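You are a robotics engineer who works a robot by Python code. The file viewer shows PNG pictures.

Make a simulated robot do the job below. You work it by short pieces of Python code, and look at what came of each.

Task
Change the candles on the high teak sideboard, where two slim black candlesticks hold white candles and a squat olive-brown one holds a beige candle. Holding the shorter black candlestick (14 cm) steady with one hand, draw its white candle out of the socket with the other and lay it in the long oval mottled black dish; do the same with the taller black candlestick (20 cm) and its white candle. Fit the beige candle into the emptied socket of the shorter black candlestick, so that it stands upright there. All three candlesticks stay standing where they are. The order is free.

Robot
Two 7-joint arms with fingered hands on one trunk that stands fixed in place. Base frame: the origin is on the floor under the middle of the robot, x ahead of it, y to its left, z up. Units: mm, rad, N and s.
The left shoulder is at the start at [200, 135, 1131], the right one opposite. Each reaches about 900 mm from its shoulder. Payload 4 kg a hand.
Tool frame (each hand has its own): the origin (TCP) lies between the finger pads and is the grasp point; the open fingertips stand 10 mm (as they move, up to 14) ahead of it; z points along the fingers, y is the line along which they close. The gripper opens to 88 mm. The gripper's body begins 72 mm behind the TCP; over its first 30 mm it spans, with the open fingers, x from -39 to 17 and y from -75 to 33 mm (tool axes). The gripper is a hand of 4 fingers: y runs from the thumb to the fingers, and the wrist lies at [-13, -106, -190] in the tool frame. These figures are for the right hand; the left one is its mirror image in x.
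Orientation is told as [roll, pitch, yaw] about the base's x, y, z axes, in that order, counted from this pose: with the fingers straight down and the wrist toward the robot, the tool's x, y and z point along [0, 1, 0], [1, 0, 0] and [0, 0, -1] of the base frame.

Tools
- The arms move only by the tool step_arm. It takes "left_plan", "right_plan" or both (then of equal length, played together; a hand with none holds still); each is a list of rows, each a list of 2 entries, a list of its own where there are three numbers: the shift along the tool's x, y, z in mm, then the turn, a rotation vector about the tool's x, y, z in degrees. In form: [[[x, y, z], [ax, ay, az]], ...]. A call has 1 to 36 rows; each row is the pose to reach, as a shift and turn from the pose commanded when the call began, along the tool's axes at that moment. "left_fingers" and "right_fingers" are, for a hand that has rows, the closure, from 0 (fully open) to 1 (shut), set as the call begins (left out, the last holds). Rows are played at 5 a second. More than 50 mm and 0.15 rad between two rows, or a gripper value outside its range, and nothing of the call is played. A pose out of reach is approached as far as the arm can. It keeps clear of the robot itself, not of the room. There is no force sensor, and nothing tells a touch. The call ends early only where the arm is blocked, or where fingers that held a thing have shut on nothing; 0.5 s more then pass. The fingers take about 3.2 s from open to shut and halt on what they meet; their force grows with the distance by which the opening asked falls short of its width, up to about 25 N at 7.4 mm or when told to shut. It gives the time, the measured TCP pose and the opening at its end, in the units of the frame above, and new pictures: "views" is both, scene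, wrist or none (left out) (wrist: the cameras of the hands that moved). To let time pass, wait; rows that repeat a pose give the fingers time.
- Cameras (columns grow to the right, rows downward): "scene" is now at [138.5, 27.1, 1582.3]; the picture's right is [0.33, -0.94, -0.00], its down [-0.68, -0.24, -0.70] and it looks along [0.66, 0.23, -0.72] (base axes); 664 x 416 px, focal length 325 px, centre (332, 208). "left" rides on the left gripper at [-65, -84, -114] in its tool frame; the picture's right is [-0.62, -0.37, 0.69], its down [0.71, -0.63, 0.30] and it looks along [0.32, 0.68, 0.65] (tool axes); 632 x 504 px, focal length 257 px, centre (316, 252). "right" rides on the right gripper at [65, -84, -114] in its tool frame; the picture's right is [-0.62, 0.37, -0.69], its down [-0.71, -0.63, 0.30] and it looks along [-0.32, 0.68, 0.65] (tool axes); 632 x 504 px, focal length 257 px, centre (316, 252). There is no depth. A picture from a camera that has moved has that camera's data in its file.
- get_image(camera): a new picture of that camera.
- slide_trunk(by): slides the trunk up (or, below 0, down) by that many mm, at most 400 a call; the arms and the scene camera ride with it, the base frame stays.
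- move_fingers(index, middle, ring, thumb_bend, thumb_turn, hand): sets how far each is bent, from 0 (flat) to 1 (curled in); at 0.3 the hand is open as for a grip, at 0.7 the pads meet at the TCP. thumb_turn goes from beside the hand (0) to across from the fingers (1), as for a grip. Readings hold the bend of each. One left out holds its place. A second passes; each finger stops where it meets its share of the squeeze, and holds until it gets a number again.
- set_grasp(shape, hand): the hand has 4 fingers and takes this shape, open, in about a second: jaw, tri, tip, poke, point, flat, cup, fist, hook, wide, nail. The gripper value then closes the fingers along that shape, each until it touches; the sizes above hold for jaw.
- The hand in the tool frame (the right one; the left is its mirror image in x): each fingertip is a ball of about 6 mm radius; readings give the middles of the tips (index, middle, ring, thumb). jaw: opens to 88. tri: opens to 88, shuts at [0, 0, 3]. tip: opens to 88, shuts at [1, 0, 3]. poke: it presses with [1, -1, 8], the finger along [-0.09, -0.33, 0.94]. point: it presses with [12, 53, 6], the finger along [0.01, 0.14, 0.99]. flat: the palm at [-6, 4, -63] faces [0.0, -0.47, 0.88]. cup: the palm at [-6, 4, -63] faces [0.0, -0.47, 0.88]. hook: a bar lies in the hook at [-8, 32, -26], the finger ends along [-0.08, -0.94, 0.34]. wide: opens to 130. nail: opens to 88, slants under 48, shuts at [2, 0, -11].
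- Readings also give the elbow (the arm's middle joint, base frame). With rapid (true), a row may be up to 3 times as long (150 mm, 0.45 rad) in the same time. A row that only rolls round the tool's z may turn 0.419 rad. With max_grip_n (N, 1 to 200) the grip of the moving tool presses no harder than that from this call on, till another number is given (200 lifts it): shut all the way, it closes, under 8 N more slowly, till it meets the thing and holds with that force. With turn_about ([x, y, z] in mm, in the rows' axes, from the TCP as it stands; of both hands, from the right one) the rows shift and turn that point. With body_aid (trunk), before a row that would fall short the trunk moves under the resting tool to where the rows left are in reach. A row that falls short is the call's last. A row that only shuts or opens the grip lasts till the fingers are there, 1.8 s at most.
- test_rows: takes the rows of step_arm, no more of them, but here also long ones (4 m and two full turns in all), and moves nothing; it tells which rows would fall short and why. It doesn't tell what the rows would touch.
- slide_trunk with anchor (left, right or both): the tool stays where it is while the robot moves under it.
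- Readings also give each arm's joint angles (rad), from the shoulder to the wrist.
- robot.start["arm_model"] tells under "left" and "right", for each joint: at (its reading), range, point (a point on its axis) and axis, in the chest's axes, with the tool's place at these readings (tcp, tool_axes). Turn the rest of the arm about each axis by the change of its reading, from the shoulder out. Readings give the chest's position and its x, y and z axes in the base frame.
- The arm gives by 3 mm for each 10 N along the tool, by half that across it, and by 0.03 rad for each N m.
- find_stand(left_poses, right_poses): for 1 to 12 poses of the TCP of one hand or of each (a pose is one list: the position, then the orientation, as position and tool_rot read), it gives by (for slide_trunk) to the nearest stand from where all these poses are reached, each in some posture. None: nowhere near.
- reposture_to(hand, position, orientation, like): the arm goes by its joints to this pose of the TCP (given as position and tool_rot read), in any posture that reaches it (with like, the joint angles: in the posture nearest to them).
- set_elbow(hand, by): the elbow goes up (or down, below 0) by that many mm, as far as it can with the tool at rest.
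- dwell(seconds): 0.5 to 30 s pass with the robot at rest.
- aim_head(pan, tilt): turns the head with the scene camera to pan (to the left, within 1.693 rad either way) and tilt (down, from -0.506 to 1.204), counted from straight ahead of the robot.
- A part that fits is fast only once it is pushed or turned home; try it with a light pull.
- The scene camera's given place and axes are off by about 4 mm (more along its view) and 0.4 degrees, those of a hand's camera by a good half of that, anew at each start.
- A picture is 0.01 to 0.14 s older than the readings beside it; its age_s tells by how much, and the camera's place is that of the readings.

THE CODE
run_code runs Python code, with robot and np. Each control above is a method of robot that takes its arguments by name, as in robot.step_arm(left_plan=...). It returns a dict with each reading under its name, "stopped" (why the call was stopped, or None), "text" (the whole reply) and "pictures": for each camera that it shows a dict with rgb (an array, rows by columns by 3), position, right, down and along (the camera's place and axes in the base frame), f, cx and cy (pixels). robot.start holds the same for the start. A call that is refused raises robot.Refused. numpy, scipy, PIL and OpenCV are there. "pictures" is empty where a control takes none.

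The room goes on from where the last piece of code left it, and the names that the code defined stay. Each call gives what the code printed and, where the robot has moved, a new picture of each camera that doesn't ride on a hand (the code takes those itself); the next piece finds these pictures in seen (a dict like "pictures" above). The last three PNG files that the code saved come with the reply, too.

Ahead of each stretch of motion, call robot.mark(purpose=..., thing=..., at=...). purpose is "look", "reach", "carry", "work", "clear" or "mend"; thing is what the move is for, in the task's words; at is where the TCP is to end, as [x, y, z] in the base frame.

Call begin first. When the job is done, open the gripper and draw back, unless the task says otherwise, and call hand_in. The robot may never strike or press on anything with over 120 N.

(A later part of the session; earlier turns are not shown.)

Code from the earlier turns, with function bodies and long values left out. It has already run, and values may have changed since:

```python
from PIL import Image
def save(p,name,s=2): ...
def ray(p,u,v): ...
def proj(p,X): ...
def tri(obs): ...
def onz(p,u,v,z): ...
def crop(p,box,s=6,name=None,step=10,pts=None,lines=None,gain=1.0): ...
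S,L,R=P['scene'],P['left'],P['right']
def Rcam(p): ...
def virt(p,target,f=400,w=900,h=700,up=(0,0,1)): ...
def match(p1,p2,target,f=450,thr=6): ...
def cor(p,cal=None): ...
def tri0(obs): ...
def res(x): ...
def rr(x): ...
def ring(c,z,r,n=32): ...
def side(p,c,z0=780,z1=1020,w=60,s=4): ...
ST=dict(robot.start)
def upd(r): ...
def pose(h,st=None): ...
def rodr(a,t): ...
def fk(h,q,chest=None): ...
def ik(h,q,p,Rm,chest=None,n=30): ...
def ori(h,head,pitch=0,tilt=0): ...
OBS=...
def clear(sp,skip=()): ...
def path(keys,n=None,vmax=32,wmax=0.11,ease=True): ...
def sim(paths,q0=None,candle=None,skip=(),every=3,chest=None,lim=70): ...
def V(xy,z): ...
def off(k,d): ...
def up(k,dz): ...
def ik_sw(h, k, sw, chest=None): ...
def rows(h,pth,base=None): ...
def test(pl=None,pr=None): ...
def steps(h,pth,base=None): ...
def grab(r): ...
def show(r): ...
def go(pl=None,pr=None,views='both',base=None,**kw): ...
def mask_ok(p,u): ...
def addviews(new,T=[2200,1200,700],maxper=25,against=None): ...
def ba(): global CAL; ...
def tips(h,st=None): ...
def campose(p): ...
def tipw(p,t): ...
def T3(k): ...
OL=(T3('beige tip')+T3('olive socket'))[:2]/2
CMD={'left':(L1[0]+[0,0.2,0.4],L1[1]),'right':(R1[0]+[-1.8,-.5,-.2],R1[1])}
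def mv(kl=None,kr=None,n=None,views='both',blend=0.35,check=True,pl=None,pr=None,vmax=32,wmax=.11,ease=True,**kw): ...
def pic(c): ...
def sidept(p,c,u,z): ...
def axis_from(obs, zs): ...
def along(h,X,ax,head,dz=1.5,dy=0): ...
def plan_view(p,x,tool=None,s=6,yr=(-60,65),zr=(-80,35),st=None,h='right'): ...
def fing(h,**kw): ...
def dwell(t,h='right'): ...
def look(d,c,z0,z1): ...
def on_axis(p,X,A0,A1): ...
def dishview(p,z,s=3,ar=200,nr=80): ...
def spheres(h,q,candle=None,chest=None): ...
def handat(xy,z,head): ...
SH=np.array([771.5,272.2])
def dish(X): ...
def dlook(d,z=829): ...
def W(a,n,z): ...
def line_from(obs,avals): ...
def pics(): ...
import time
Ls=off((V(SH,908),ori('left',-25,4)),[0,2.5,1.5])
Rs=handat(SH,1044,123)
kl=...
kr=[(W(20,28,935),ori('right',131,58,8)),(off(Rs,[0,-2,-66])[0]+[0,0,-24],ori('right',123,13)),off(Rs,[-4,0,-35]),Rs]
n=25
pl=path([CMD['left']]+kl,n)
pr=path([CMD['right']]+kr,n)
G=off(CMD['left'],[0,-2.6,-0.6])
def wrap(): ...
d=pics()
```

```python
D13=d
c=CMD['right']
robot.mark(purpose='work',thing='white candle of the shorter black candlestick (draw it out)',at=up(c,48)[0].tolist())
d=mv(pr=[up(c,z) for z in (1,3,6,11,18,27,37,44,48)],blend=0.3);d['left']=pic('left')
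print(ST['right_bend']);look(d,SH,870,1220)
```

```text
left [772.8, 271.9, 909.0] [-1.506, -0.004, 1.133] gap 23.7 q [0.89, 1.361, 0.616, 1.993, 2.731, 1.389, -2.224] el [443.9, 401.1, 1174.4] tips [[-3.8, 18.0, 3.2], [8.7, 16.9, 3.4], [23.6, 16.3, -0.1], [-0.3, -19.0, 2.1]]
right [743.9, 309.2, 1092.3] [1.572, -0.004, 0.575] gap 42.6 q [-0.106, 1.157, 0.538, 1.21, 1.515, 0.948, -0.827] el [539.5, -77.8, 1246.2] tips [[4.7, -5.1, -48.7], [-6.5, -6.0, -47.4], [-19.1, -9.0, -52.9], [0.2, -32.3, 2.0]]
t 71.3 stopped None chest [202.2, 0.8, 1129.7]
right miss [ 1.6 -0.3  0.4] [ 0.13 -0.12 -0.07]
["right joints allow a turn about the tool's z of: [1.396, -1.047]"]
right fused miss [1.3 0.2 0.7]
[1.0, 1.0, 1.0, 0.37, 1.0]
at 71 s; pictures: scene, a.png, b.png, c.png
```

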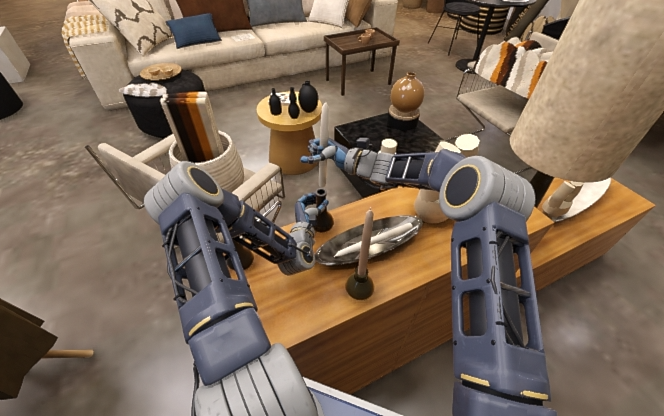

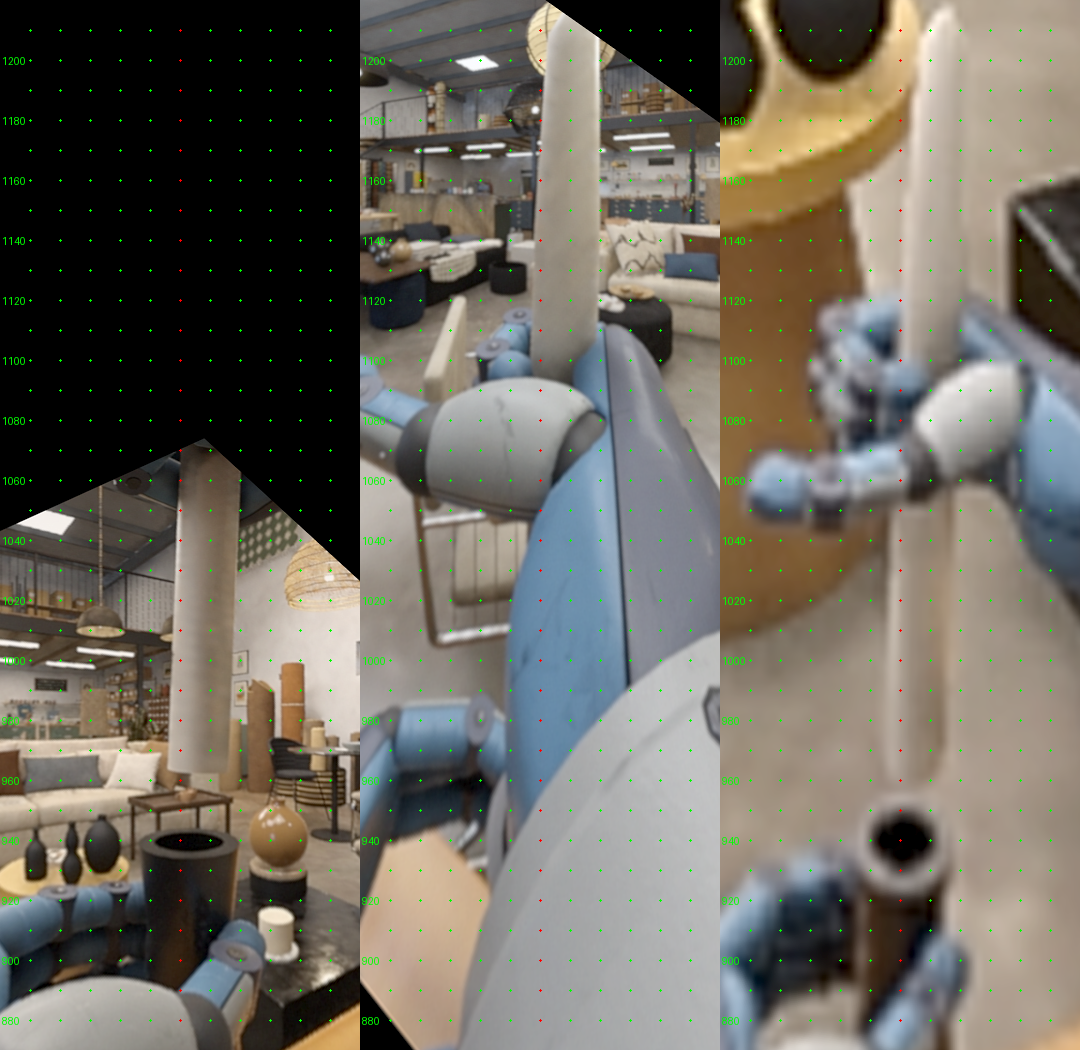

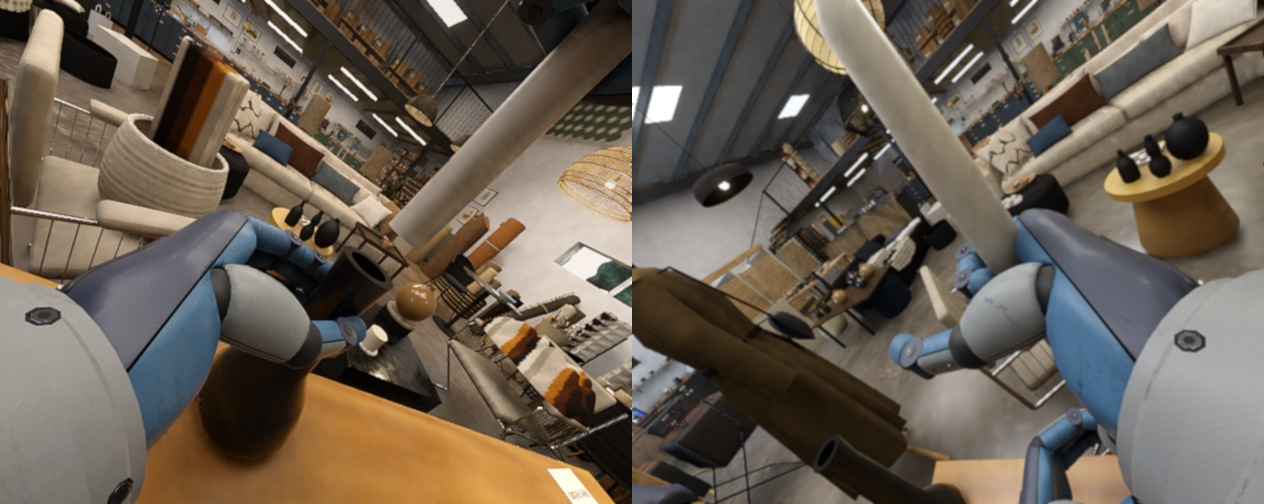

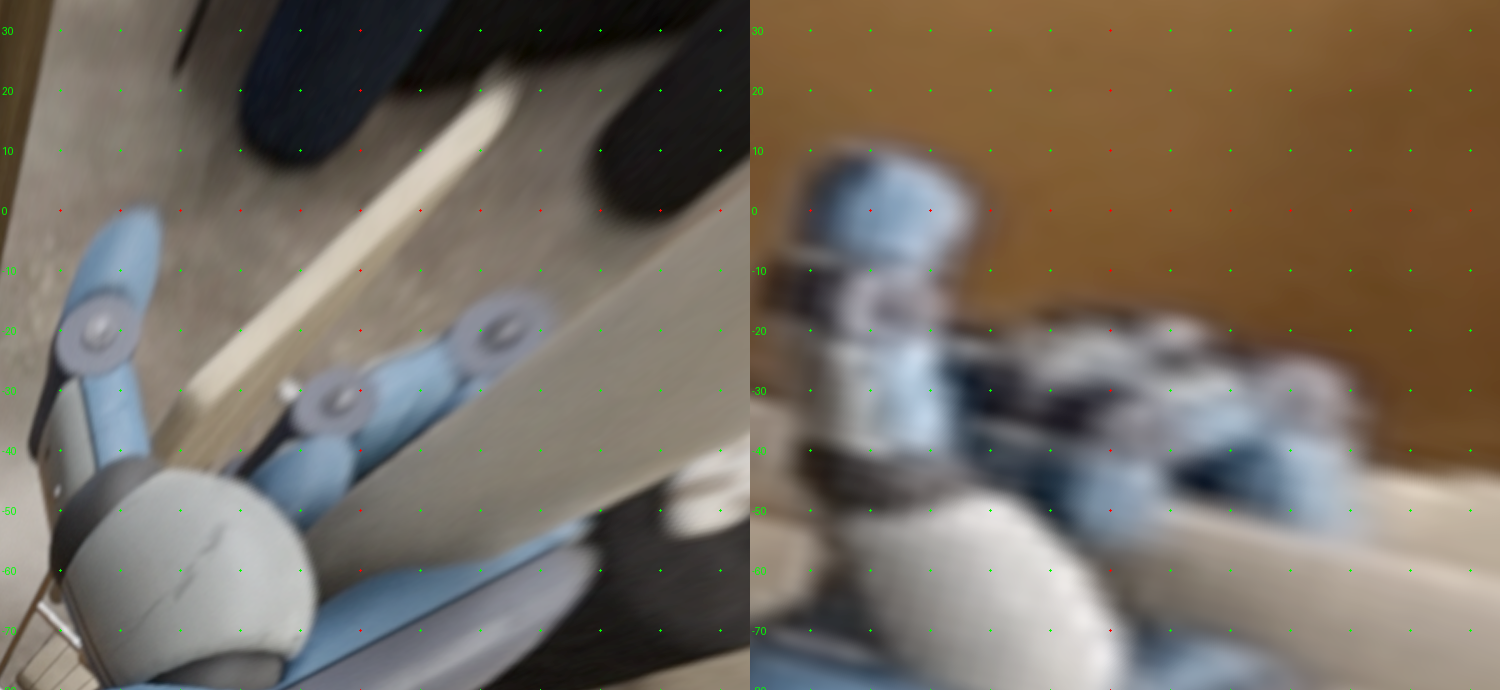

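```python
D14=d
OBS.pop('shortc',None)
SH=np.array([770.3,269.2])
Rd=(W(5,39,843),ori('right',136,89,16))
Lo=(V(OL,868),ori('left',-78,22));Lw=(off(Lo,[0,0,-85])[0]+[0,0,5],Lo[1])
cl,cr=CMD['left'],CMD['right']
pl=[off(cl,[0,0,-z]) for z in (0,0,0.3,1)]+path([off(cl,[0,0,-1]),up(off(cl,[0,0,-50]),4),(np.array([632,262,918.]),ori('left',-52,14)),Lw],19)
pr=[up(cr,z) for z in (1,2,3,4,5)]+path([up(cr,5),(W(95,92,1030),ori('right',128,32,4)),(W(15,45,925),ori('right',135,78,13)),Rd],18)
print(steps('left',pl,cl),steps('right',pr,cr))
q=sim({'left':pl,'right':pr},candle=(-125,128),every=4)
print(robot.test_rows(left_plan=rows('left',pl,cl),right_plan=rows('right',pr,cr))['text'])
```

```text
(np.float64(19.895940895967936), 0.09145459961493926) (np.float64(30.08388859635224), 0.11591078875022937)
2 l [772. 272. 908.] q [ 0.89  1.36  0.62  1.99  2.74  1.38 -2.22] el [ 444.  401. 1174.] err 0 dq 0.00
2 r [ 743.  310. 1095.] q [-0.11  1.15  0.54  1.2   1.51  0.95 -0.82] el [ 540.  -78. 1246.] err 0 dq 0.00
6 l [735. 292. 915.] q [ 0.97  1.33  0.58  2.09  2.67  1.42 -2.21] el [ 420.  418. 1187.] err 0 dq 0.05
6 r [ 741.  296. 1085.] q [-0.11  1.12  0.49  1.22  1.44  0.95 -0.81] el [ 536.  -80. 1257.] err 0 dq 0.05
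10 l [677. 284. 917.] q [ 1.05  1.24  0.47  2.23  2.45  1.37 -2.17] el [ 391.  432. 1216.] err 0 dq 0.08
10 r [ 738.  242. 1035.] q [-0.15  1.03  0.3   1.23  1.16  0.94 -0.81] el [ 523.  -76. 1285.] err 0 dq 0.07
14 l [630. 261. 918.] q [ 1.08  1.12  0.35  2.26  2.09  1.18 -2.06] el [ 372.  429. 1257.] err 0 dq 0.08
14 r [748. 190. 987.] q [-0.24  0.97  0.1   1.23  0.89  0.87 -0.84] el [ 509.  -54. 1303.] err 0 dq 0.07
18 l [593. 216. 912.] q [ 1.04  1.07  0.3   2.29  1.86  1.1  -2.04] el [ 378.  418. 1272.] err 0 dq 0.05
18 r [762. 149. 927.] q [-0.38  0.98 -0.07  1.26  0.68  0.7  -0.87] el [ 500.  -17. 1298.] err 0 dq 0.06
22 l [574. 172. 905.] q [ 0.97  1.06  0.29  2.31  1.77  1.05 -2.08] el [ 397.  404. 1274.] err 0 dq 0.01
22 r [766. 137. 843.] q [-0.48  1.11 -0.15  1.27  0.62  0.5  -0.88] el [ 505.   17. 1258.] err 0 dq 0.02
  clear {('left', 'short'): (23, 'fing', 0), ('left', 'shortb'): (41, 'fing', 0), ('left', 'dish4'): (32, 'fing', 21), ('left', 'top'): (54, 'wrist', 0), ('right', 'short'): (17, 'candle', 0), ('right', 'beige'): (11, 'fore', 22), 'self': (50, 'fing', 'candle', 0), ('left', 'tall'): (67, 'hand', 12), ('right', 'vase'): (52, 'candle', 20), ('right', 'dish2'): (-3, 'fing', 22), ('right', 'dish3'): (19, 'fing', 22), ('left', 'dish3'): (63, 'fing', 22), ('right', 'shortb'): (56, 'fing', 22), ('right', 'vaseb'): (61, 'candle', 22), ('right', 'dish0'): (37, 'candle', 22), ('right', 'dish1'): (26, 'fing', 22), ('right', 'top'): (21, 'fing', 22), ('right', 'dish4'): (56, 'candle', 22)}
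every row is in reach
left fingertips at the last pose, as now bent (base frame): [[592.0, 172.0, 908.0], [590.0, 176.0, 896.0], [588.0, 184.0, 884.0], [555.0, 166.0, 904.0]]
right fingertips at the last pose, as now bent (base frame): [[769.0, 145.0, 891.0], [776.0, 137.0, 891.0], [785.0, 127.0, 897.0], [744.0, 114.0, 850.0]]
at 71 s; pictures: scene
```

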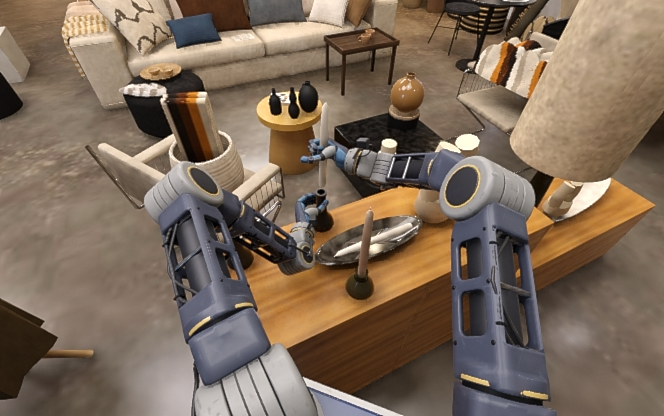

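```python
Rd=(W(3,39,842.5),ori('right',137,84,13))
pr=[up(cr,z) for z in (1,2,3,4,5)]+path([up(cr,5),(W(90,90,1035),ori('right',128,30,3)),(W(12,44,925),ori('right',136,73,11)),Rd],18)
q=sim({'left':pl,'right':pr},candle=(-125,128),every=40)
assert clear(spheres('right',q['right']))['beige'][0]>20
robot.mark(purpose='carry',thing='white candle of the shorter black candlestick, to the oval dish',at=Rd[0].tolist())
d=mv(pl=pl,pr=pr,left_fingers=0.28)
print([dish(t) for t in tips('right')]);dlook(d,840);save(d['left'],'c.png')
```

```text
22 l [574. 172. 905.] q [ 0.97  1.06  0.29  2.31  1.77  1.05 -2.08] el [ 397.  404. 1274.] err 0 dq 0.01
22 r [767. 136. 842.] q [-0.39  1.11 -0.06  1.27  0.69  0.51 -1.  ] el [ 517.   -8. 1256.] err 0 dq 0.02
  clear {('left', 'short'): (23, 'fing', 0), ('left', 'shortb'): (41, 'fing', 0), ('left', 'dish4'): (32, 'fing', 21), ('left', 'top'): (54, 'wrist', 0), ('right', 'short'): (17, 'candle', 0), ('right', 'beige'): (30, 'fore', 22), 'self': (50, 'fing', 'candle', 0), ('left', 'tall'): (67, 'hand', 12), ('right', 'vase'): (47, 'candle', 21), ('right', 'vaseb'): (55, 'candle', 21), ('right', 'dish0'): (27, 'candle', 22), ('right', 'dish1'): (21, 'fing', 22), ('right', 'dish2'): (-6, 'fing', 22), ('right', 'dish3'): (20, 'fing', 22), ('left', 'dish3'): (63, 'fing', 22), ('right', 'shortb'): (57, 'fing', 22), ('right', 'top'): (22, 'fing', 22), ('right', 'dish4'): (63, 'candle', 22)}
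left [572.3, 171.4, 906.0] [-1.189, -0.002, 0.213] gap 64.6 q [0.976, 1.058, 0.286, 2.323, 1.772, 1.052, -2.082] el [396.0, 401.8, 1277.0] tips [[-5.1, 37.5, 3.0], [8.4, 37.5, 2.6], [22.4, 37.9, 0.3], [0.0, -38.6, 2.9]]
right [766.3, 136.0, 841.6] [0.107, 0.227, 0.841] gap 42.2 q [-0.386, 1.11, -0.056, 1.276, 0.684, 0.51, -0.99] el [512.4, -7.9, 1256.6] tips [[4.7, -5.1, -48.7], [-6.0, -5.5, -47.8], [-19.1, -9.0, -52.9], [0.2, -32.3, 2.0]]
t 77.0 stopped None chest [202.0, 0.8, 1129.5]
left miss [-1.7 -0.2  1.2] [-0.1  -0.14  0.2 ]
right miss [-0.7  0.4 -0.9] [-0.08  0.03 -0.19]
["left joints allow a turn about the tool's z of: [3.316, -1.047]", "right joints allow a turn about the tool's z of: [1.92, -0.873]"]
left fused miss [-0.6  0.5  0.9]
right fused miss [-0.6  0.6 -0.7]
[array([  3.5,  44.9, 890.4]), array([ -7. ,  44.5, 888.5]), array([-20.7,  42.5, 892.9]), array([  2.8,   6.9, 847. ])]
at 77 s; pictures: scene, a.png, b.png, c.png
```

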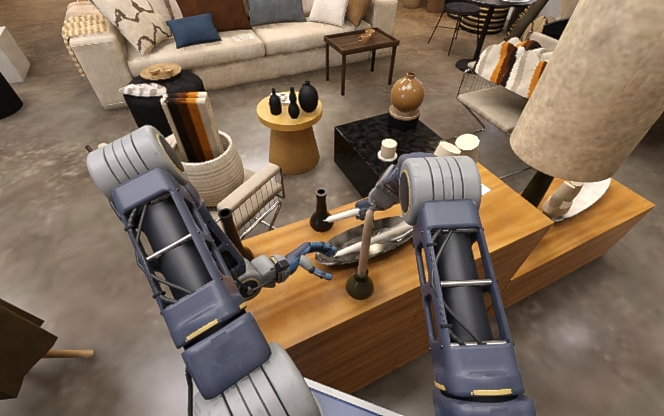

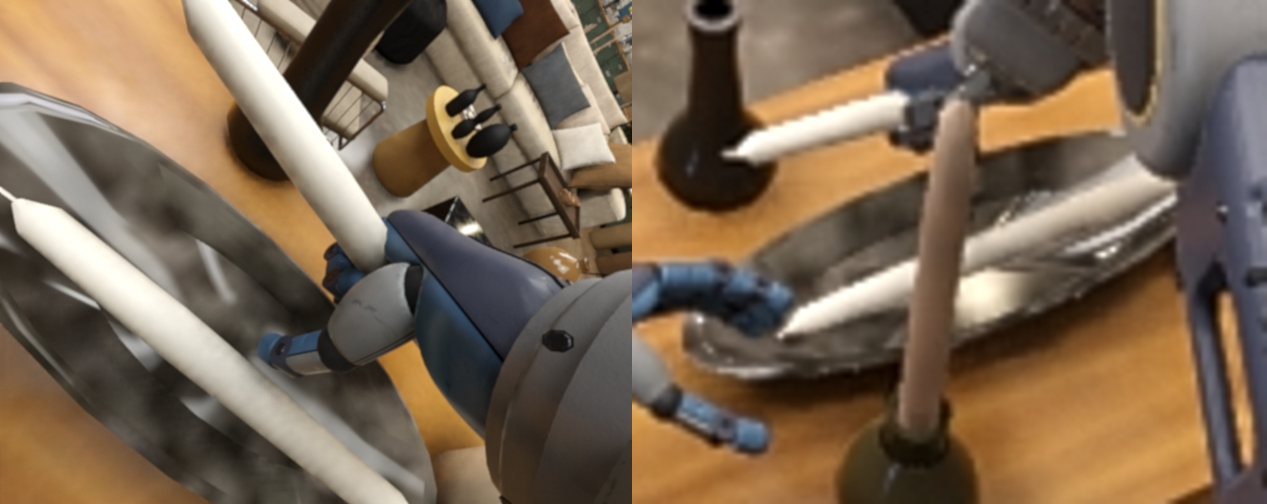

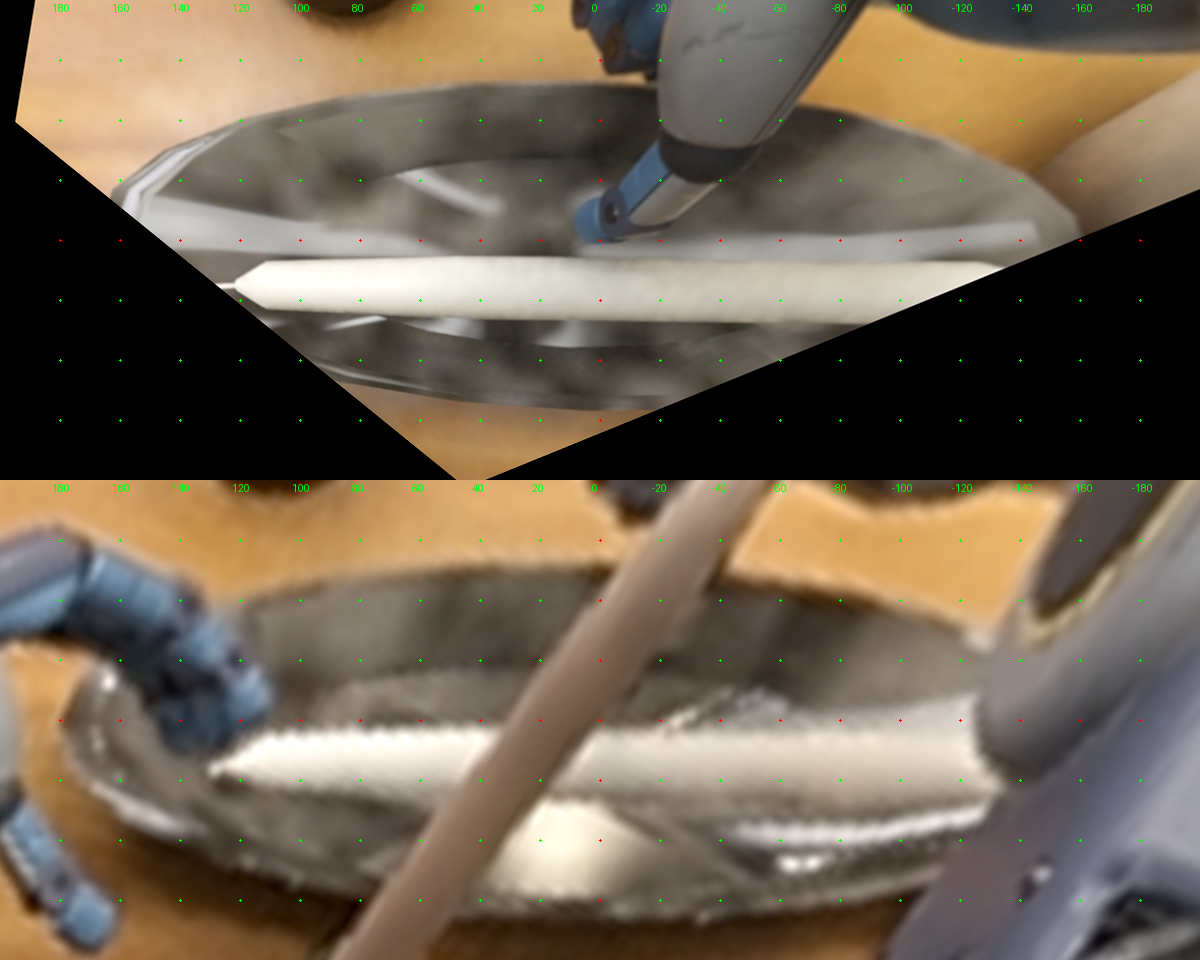

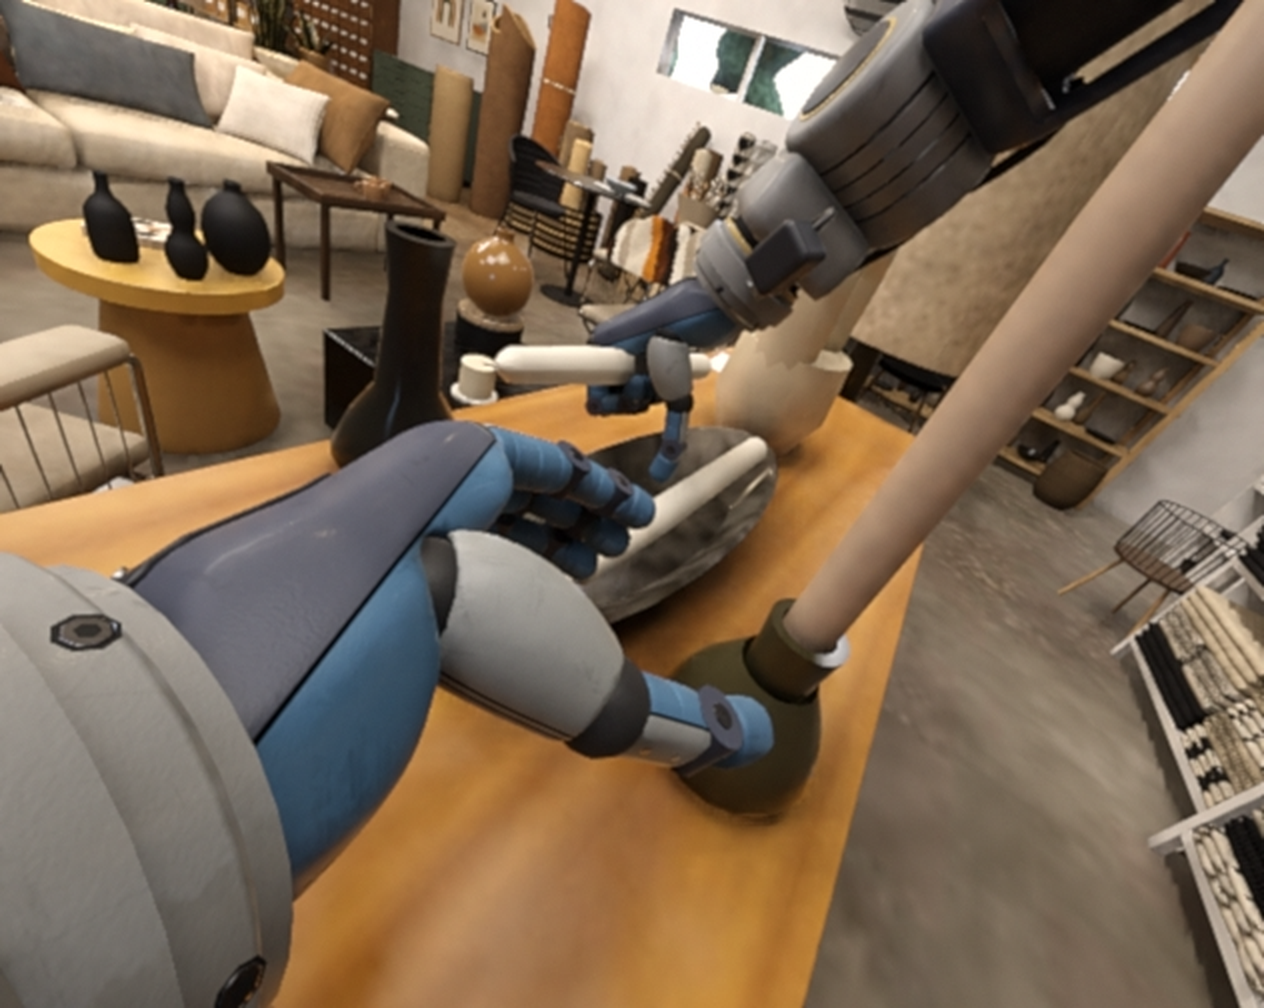

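```python
D15=d
def dlook2(d,z=840):
    Image.fromarray(np.hstack([d['right']['rgb'],virt(cor(d['left']),W(20,20,850),800,632,504)['rgb']])).save('a.png')
    Image.fromarray(np.vstack([dishview(d['right'],z),dishview(d['scene'],z)])).save('b.png')
fing('right',index=0.80,middle=0.81,ring=0.81)
time.sleep(1.0)
d=pics();dlook2(d,868)
```

```text
78.3 None [0.94, 0.89, 0.88, 0.41, 1.0] 32.1 [[2.8, -11.8, -39.8], [-5.7, -7.5, -32.2], [-19.8, -9.1, -35.9], [0.2, -32.3, 2.0]] [766.2, 136.0, 841.6]
at 80 s; pictures: scene, a.png, b.png
```

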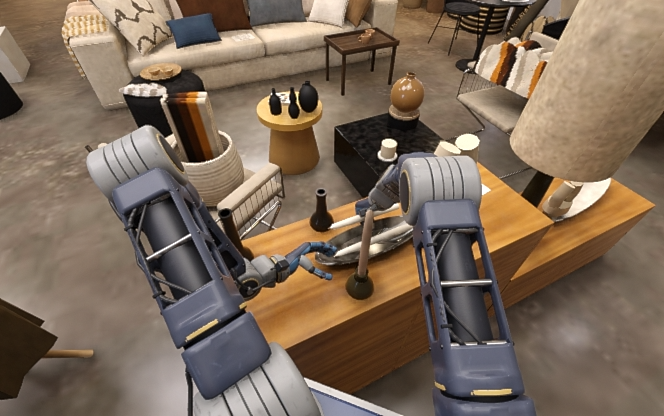

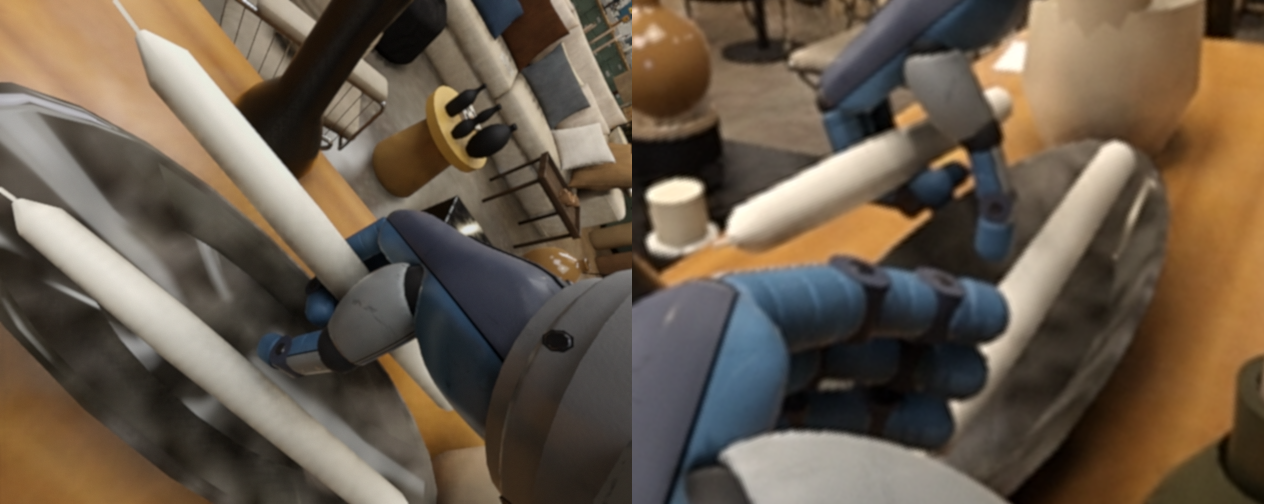

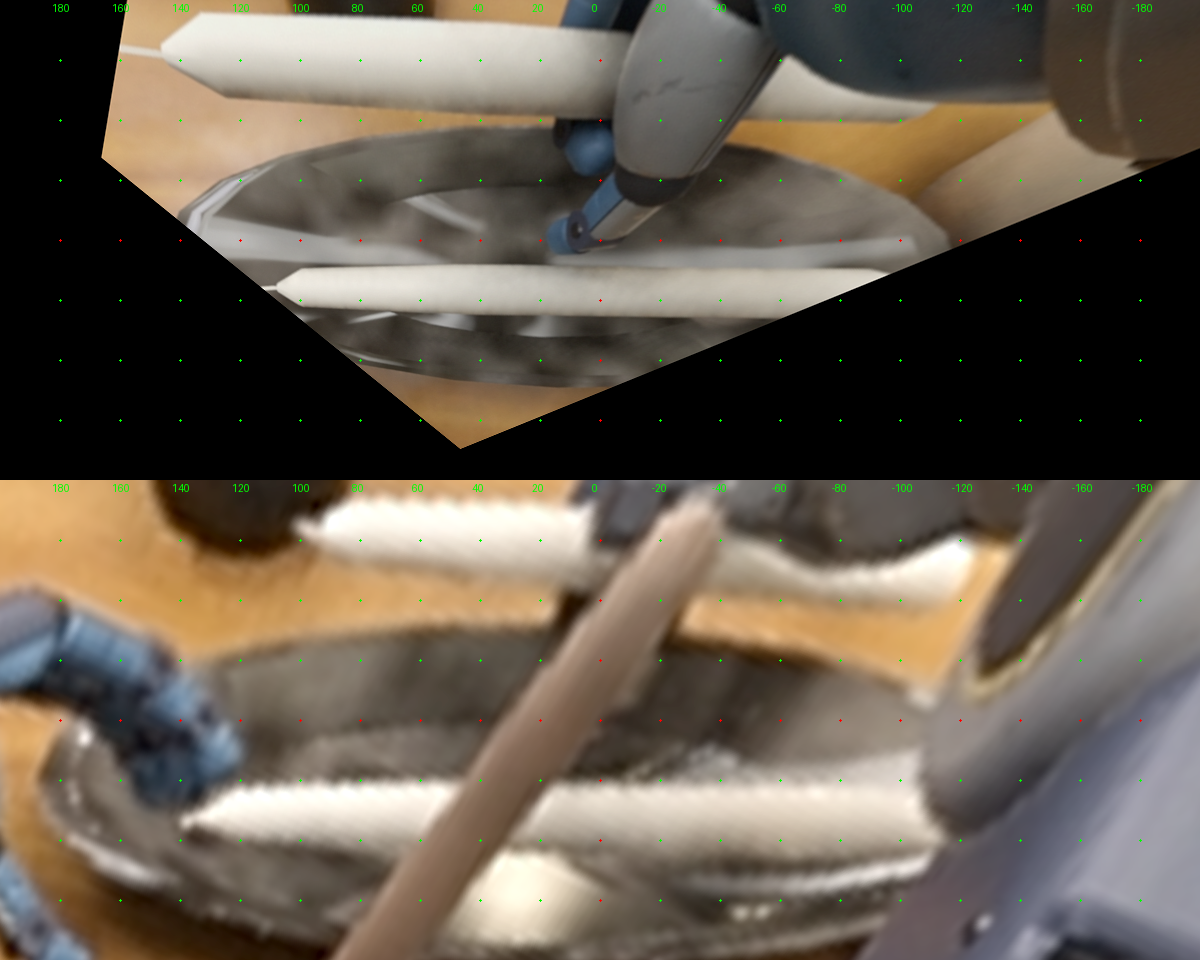

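```python
fing('right',index=0.77,middle=0.78,ring=0.78)
time.sleep(0.5)
d=pics();dlook2(d,865);print([dish(t) for t in tips('right')])
```

```text
82.6 None [0.77, 0.78, 0.78, 0.55, 1.0] 12.7 [[4.3, -5.9, -5.3], [-7.7, -5.6, -10.3], [-21.0, -6.4, -12.8], [0.2, -32.3, 2.0]] [766.2, 136.0, 841.6]
[array([  7.4,  34.1, 848.5]), array([ -5. ,  35.8, 852. ]), array([-18.5,  35.8, 853.3]), array([  2.9,   6.8, 847. ])]
at 83 s; pictures: scene, a.png, b.png
```

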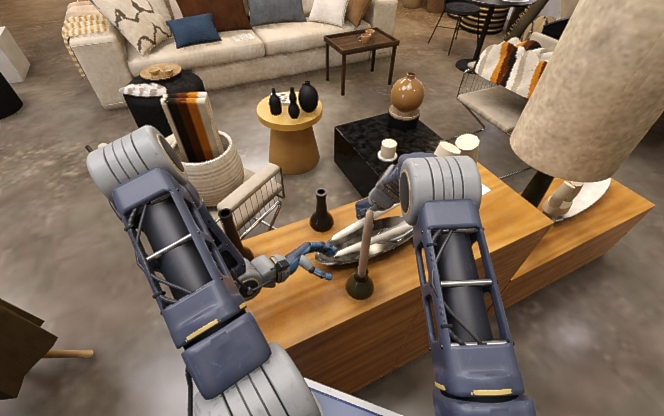

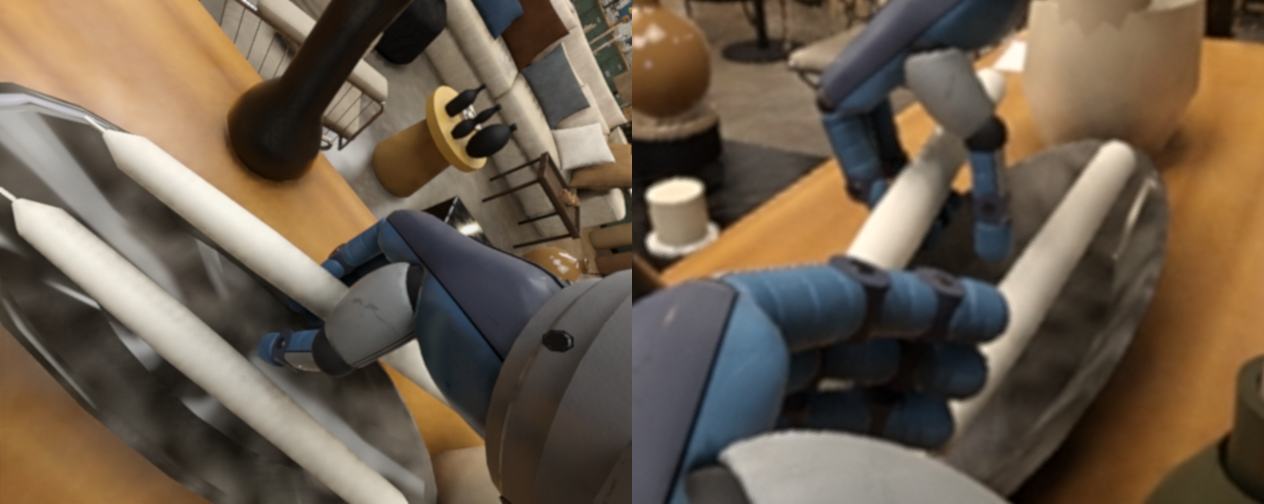

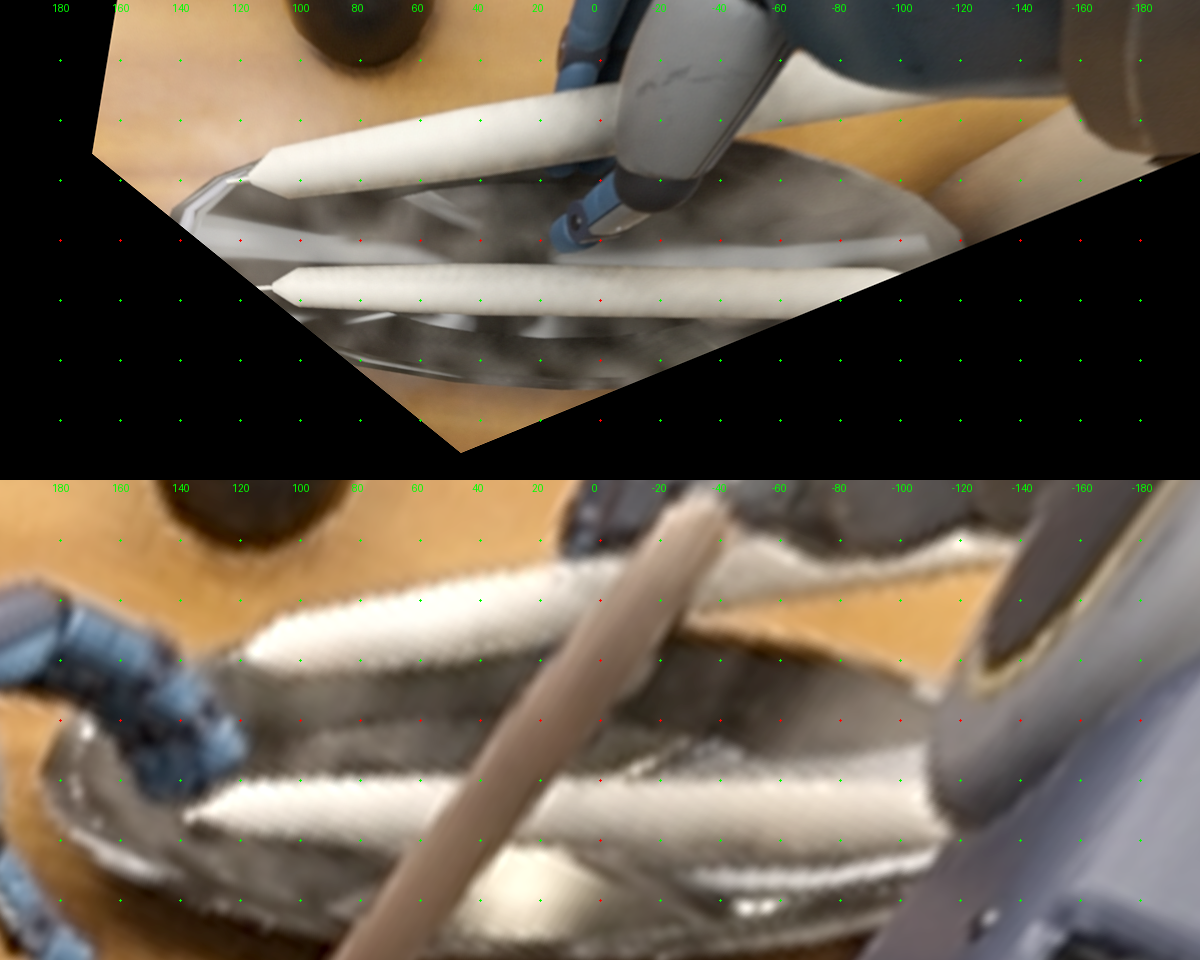

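```python
fing('right',index=0.745,middle=0.75,ring=0.755)
time.sleep(0.5)
d=pics();dlook2(d,850);print([dish(t) for t in tips('right')])
```

```text
84.0 None [0.74, 0.75, 0.77, 0.55, 0.99] 16.8 [[5.6, -1.8, -1.6], [-8.5, -1.4, -3.7], [-20.8, -6.4, -11.5], [0.7, -33.1, 1.8]] [766.2, 136.0, 841.7]
[array([  9.2,  37.2, 844.2]), array([ -5. ,  38.4, 844.7]), array([-18.2,  35.5, 852.1]), array([  3.3,   6.1, 847.5])]
at 84 s; pictures: scene, a.png, b.png
```

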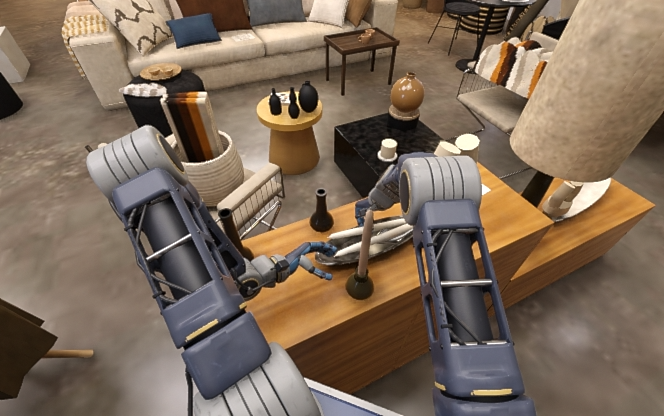

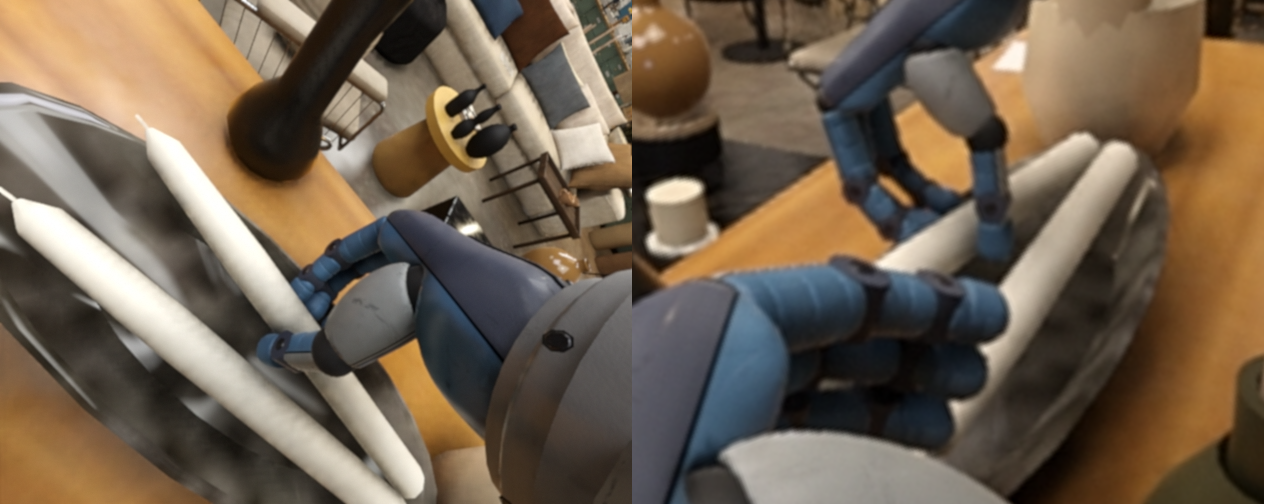

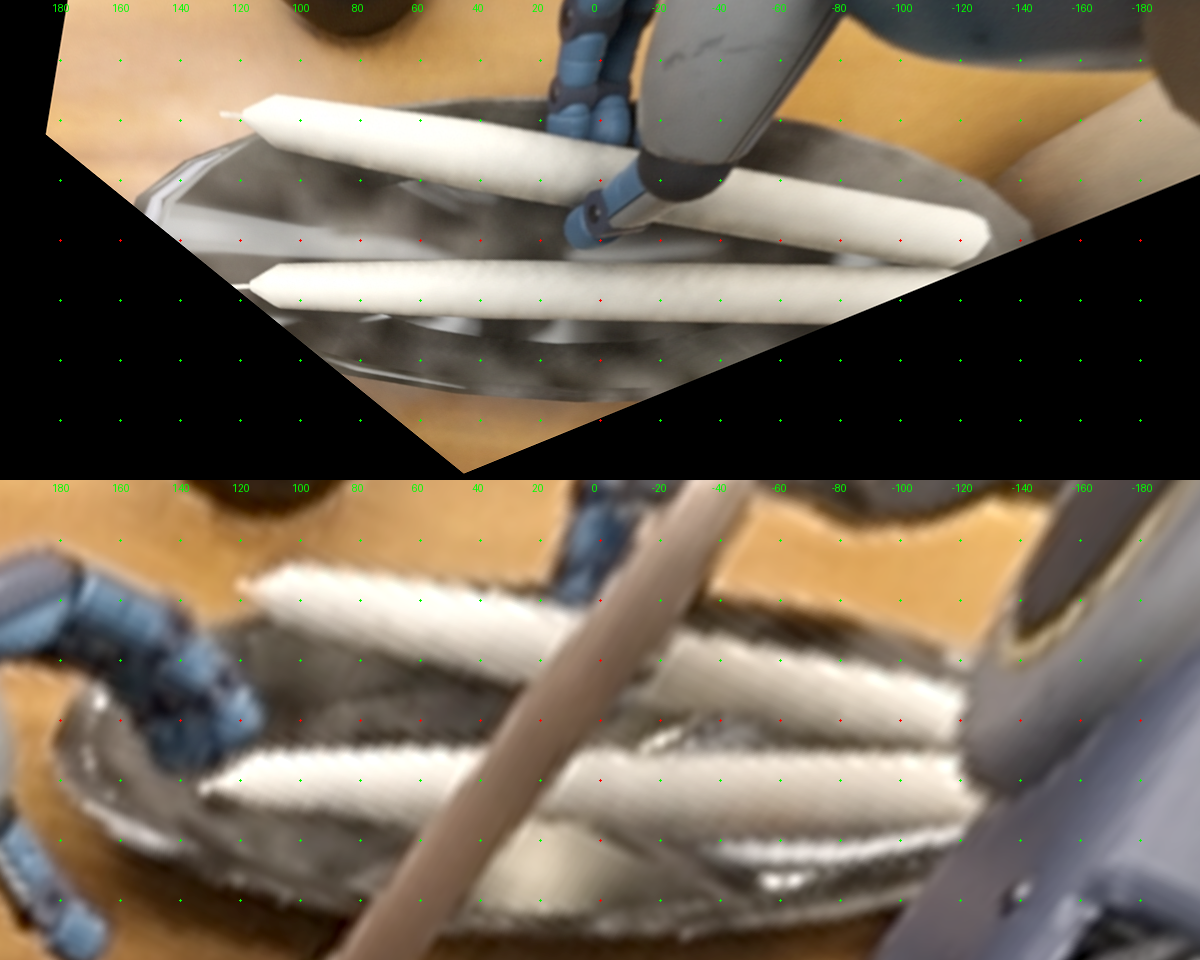

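```python
G=(W(3,36.5,842),ori('right',143,88,13))
print(clear(spheres('right',ik('right',ST['right_joint angles'],*G)[0]))['beige'])
d=mv(kr=[G],n=5,blend=0);d=pics();dlook2(d,845);print([dish(t) for t in tips('right')])
```

```text
(25, 'fore')
left [572.2, 171.4, 906.0] [-1.189, -0.002, 0.213] gap 64.6 q [0.976, 1.058, 0.286, 2.323, 1.772, 1.052, -2.082] el [396.0, 401.8, 1277.0] tips [[-5.1, 37.5, 3.0], [8.4, 37.5, 2.6], [22.4, 37.9, 0.3], [0.0, -38.6, 2.9]]
right [766.6, 133.1, 843.3] [0.039, 0.225, 0.93] gap 16.8 q [-0.386, 1.096, -0.04, 1.299, 0.641, 0.482, -1.073] el [514.2, -9.3, 1263.4] tips [[5.6, -1.8, -1.6], [-8.5, -1.4, -3.7], [-22.1, -4.2, -8.7], [0.7, -33.1, 1.8]]
t 85.5 stopped None chest [201.9, 0.8, 1129.5]
right miss [ 1.3 -0.7  1.3] [ 0.19  0.08 -0.22]
["right joints allow a turn about the tool's z of: [2.094, -0.873]"]
right fused miss [1.  0.2 1.8]
[array([  6.9,  34.9, 845.5]), array([ -7.1,  37.5, 846.9]), array([-21. ,  37.6, 851.9]), array([ -2. ,   4.5, 849. ])]
at 86 s; pictures: scene, a.png, b.png
```

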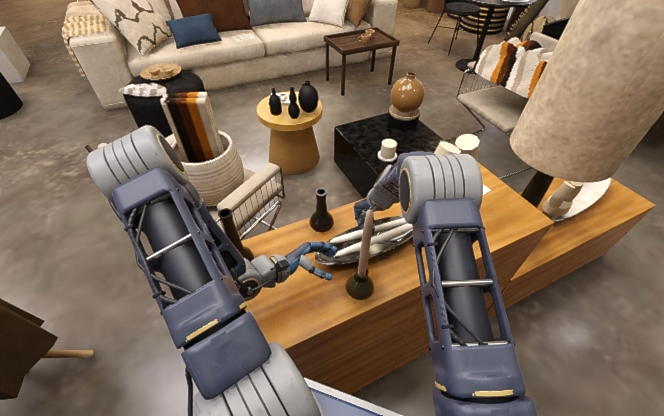

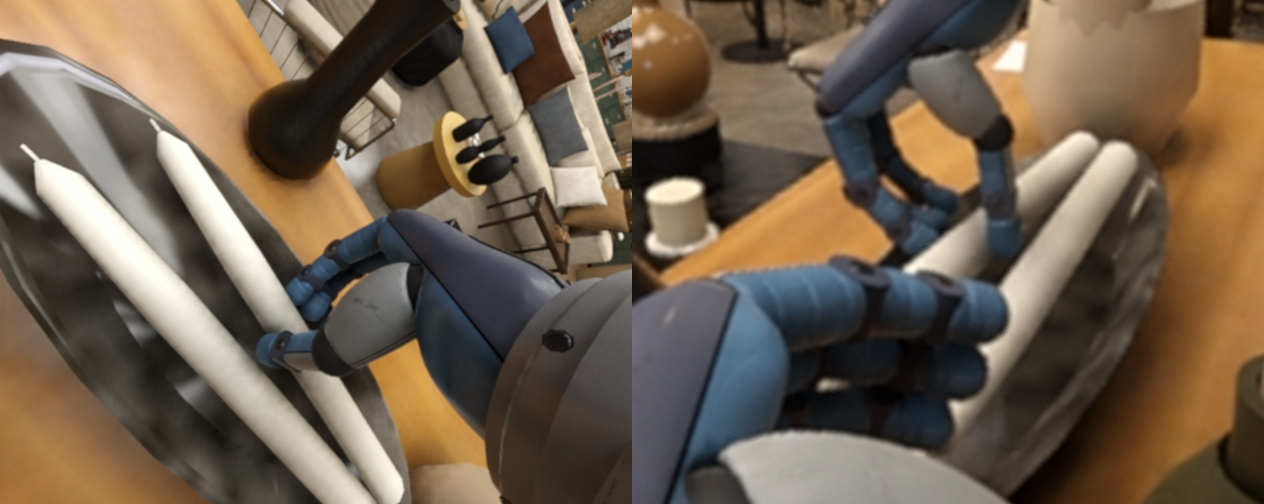

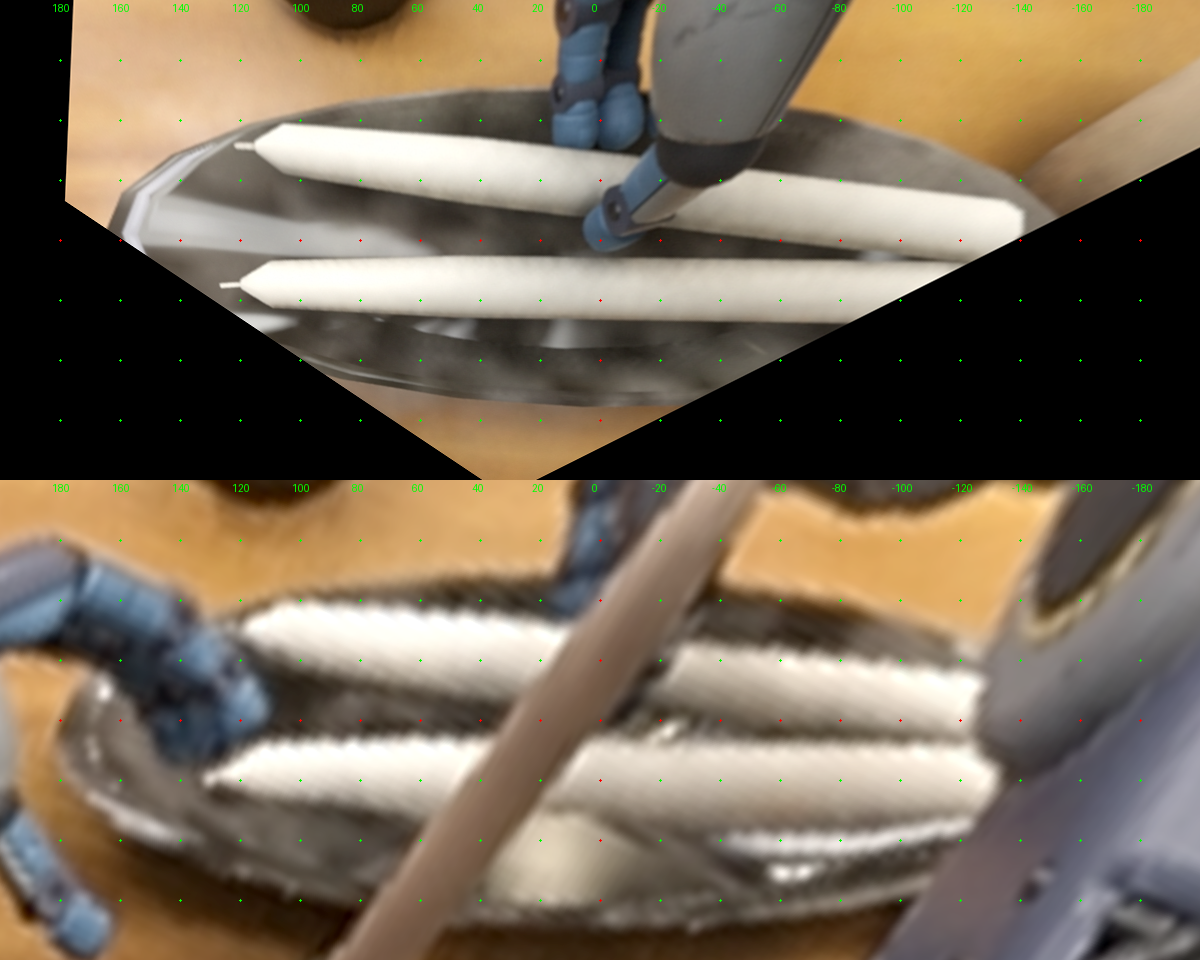

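```python
D16=d
c=CMD['right']
robot.mark(purpose='clear',thing='white candles in the oval dish',at=up(c,28)[0].tolist())
d=mv(pr=[up(c,z) for z in (3,9,17,24,28)],blend=0.4)
Image.fromarray(np.vstack([dishview(d['right'],840),dishview(d['scene'],840)])).save('b.png')
Image.fromarray(np.hstack([side(cor(p),OL,780,1020,50,5) for p in (D16['left'],d['scene'],L)])).save('a.png')
```

```text
left [572.2, 171.4, 905.9] [-1.189, -0.002, 0.213] gap 64.6 q [0.974, 1.063, 0.284, 2.32, 1.772, 1.052, -2.084] el [393.6, 404.3, 1276.2] tips [[-5.1, 37.5, 3.0], [8.4, 37.5, 2.6], [22.4, 37.9, 0.3], [0.0, -38.6, 2.9]]
right [765.9, 132.9, 869.9] [0.039, 0.225, 0.93] gap 16.1 q [-0.414, 1.047, -0.087, 1.314, 0.668, 0.525, -1.073] el [501.9, -3.7, 1280.4] tips [[4.3, -2.4, -1.6], [-8.5, -1.4, -3.7], [-21.8, -4.0, -6.3], [-0.6, -32.1, 1.4]]
t 86.8 stopped None chest [201.7, 0.3, 1129.7]
right miss [ 0.6 -0.9 -0.1] [ 0.19  0.08 -0.22]
["right joints allow a turn about the tool's z of: [2.094, -0.873]"]
right fused miss [ 1.  -0.3 -0.2]
at 87 s; pictures: scene, b.png, a.png
```

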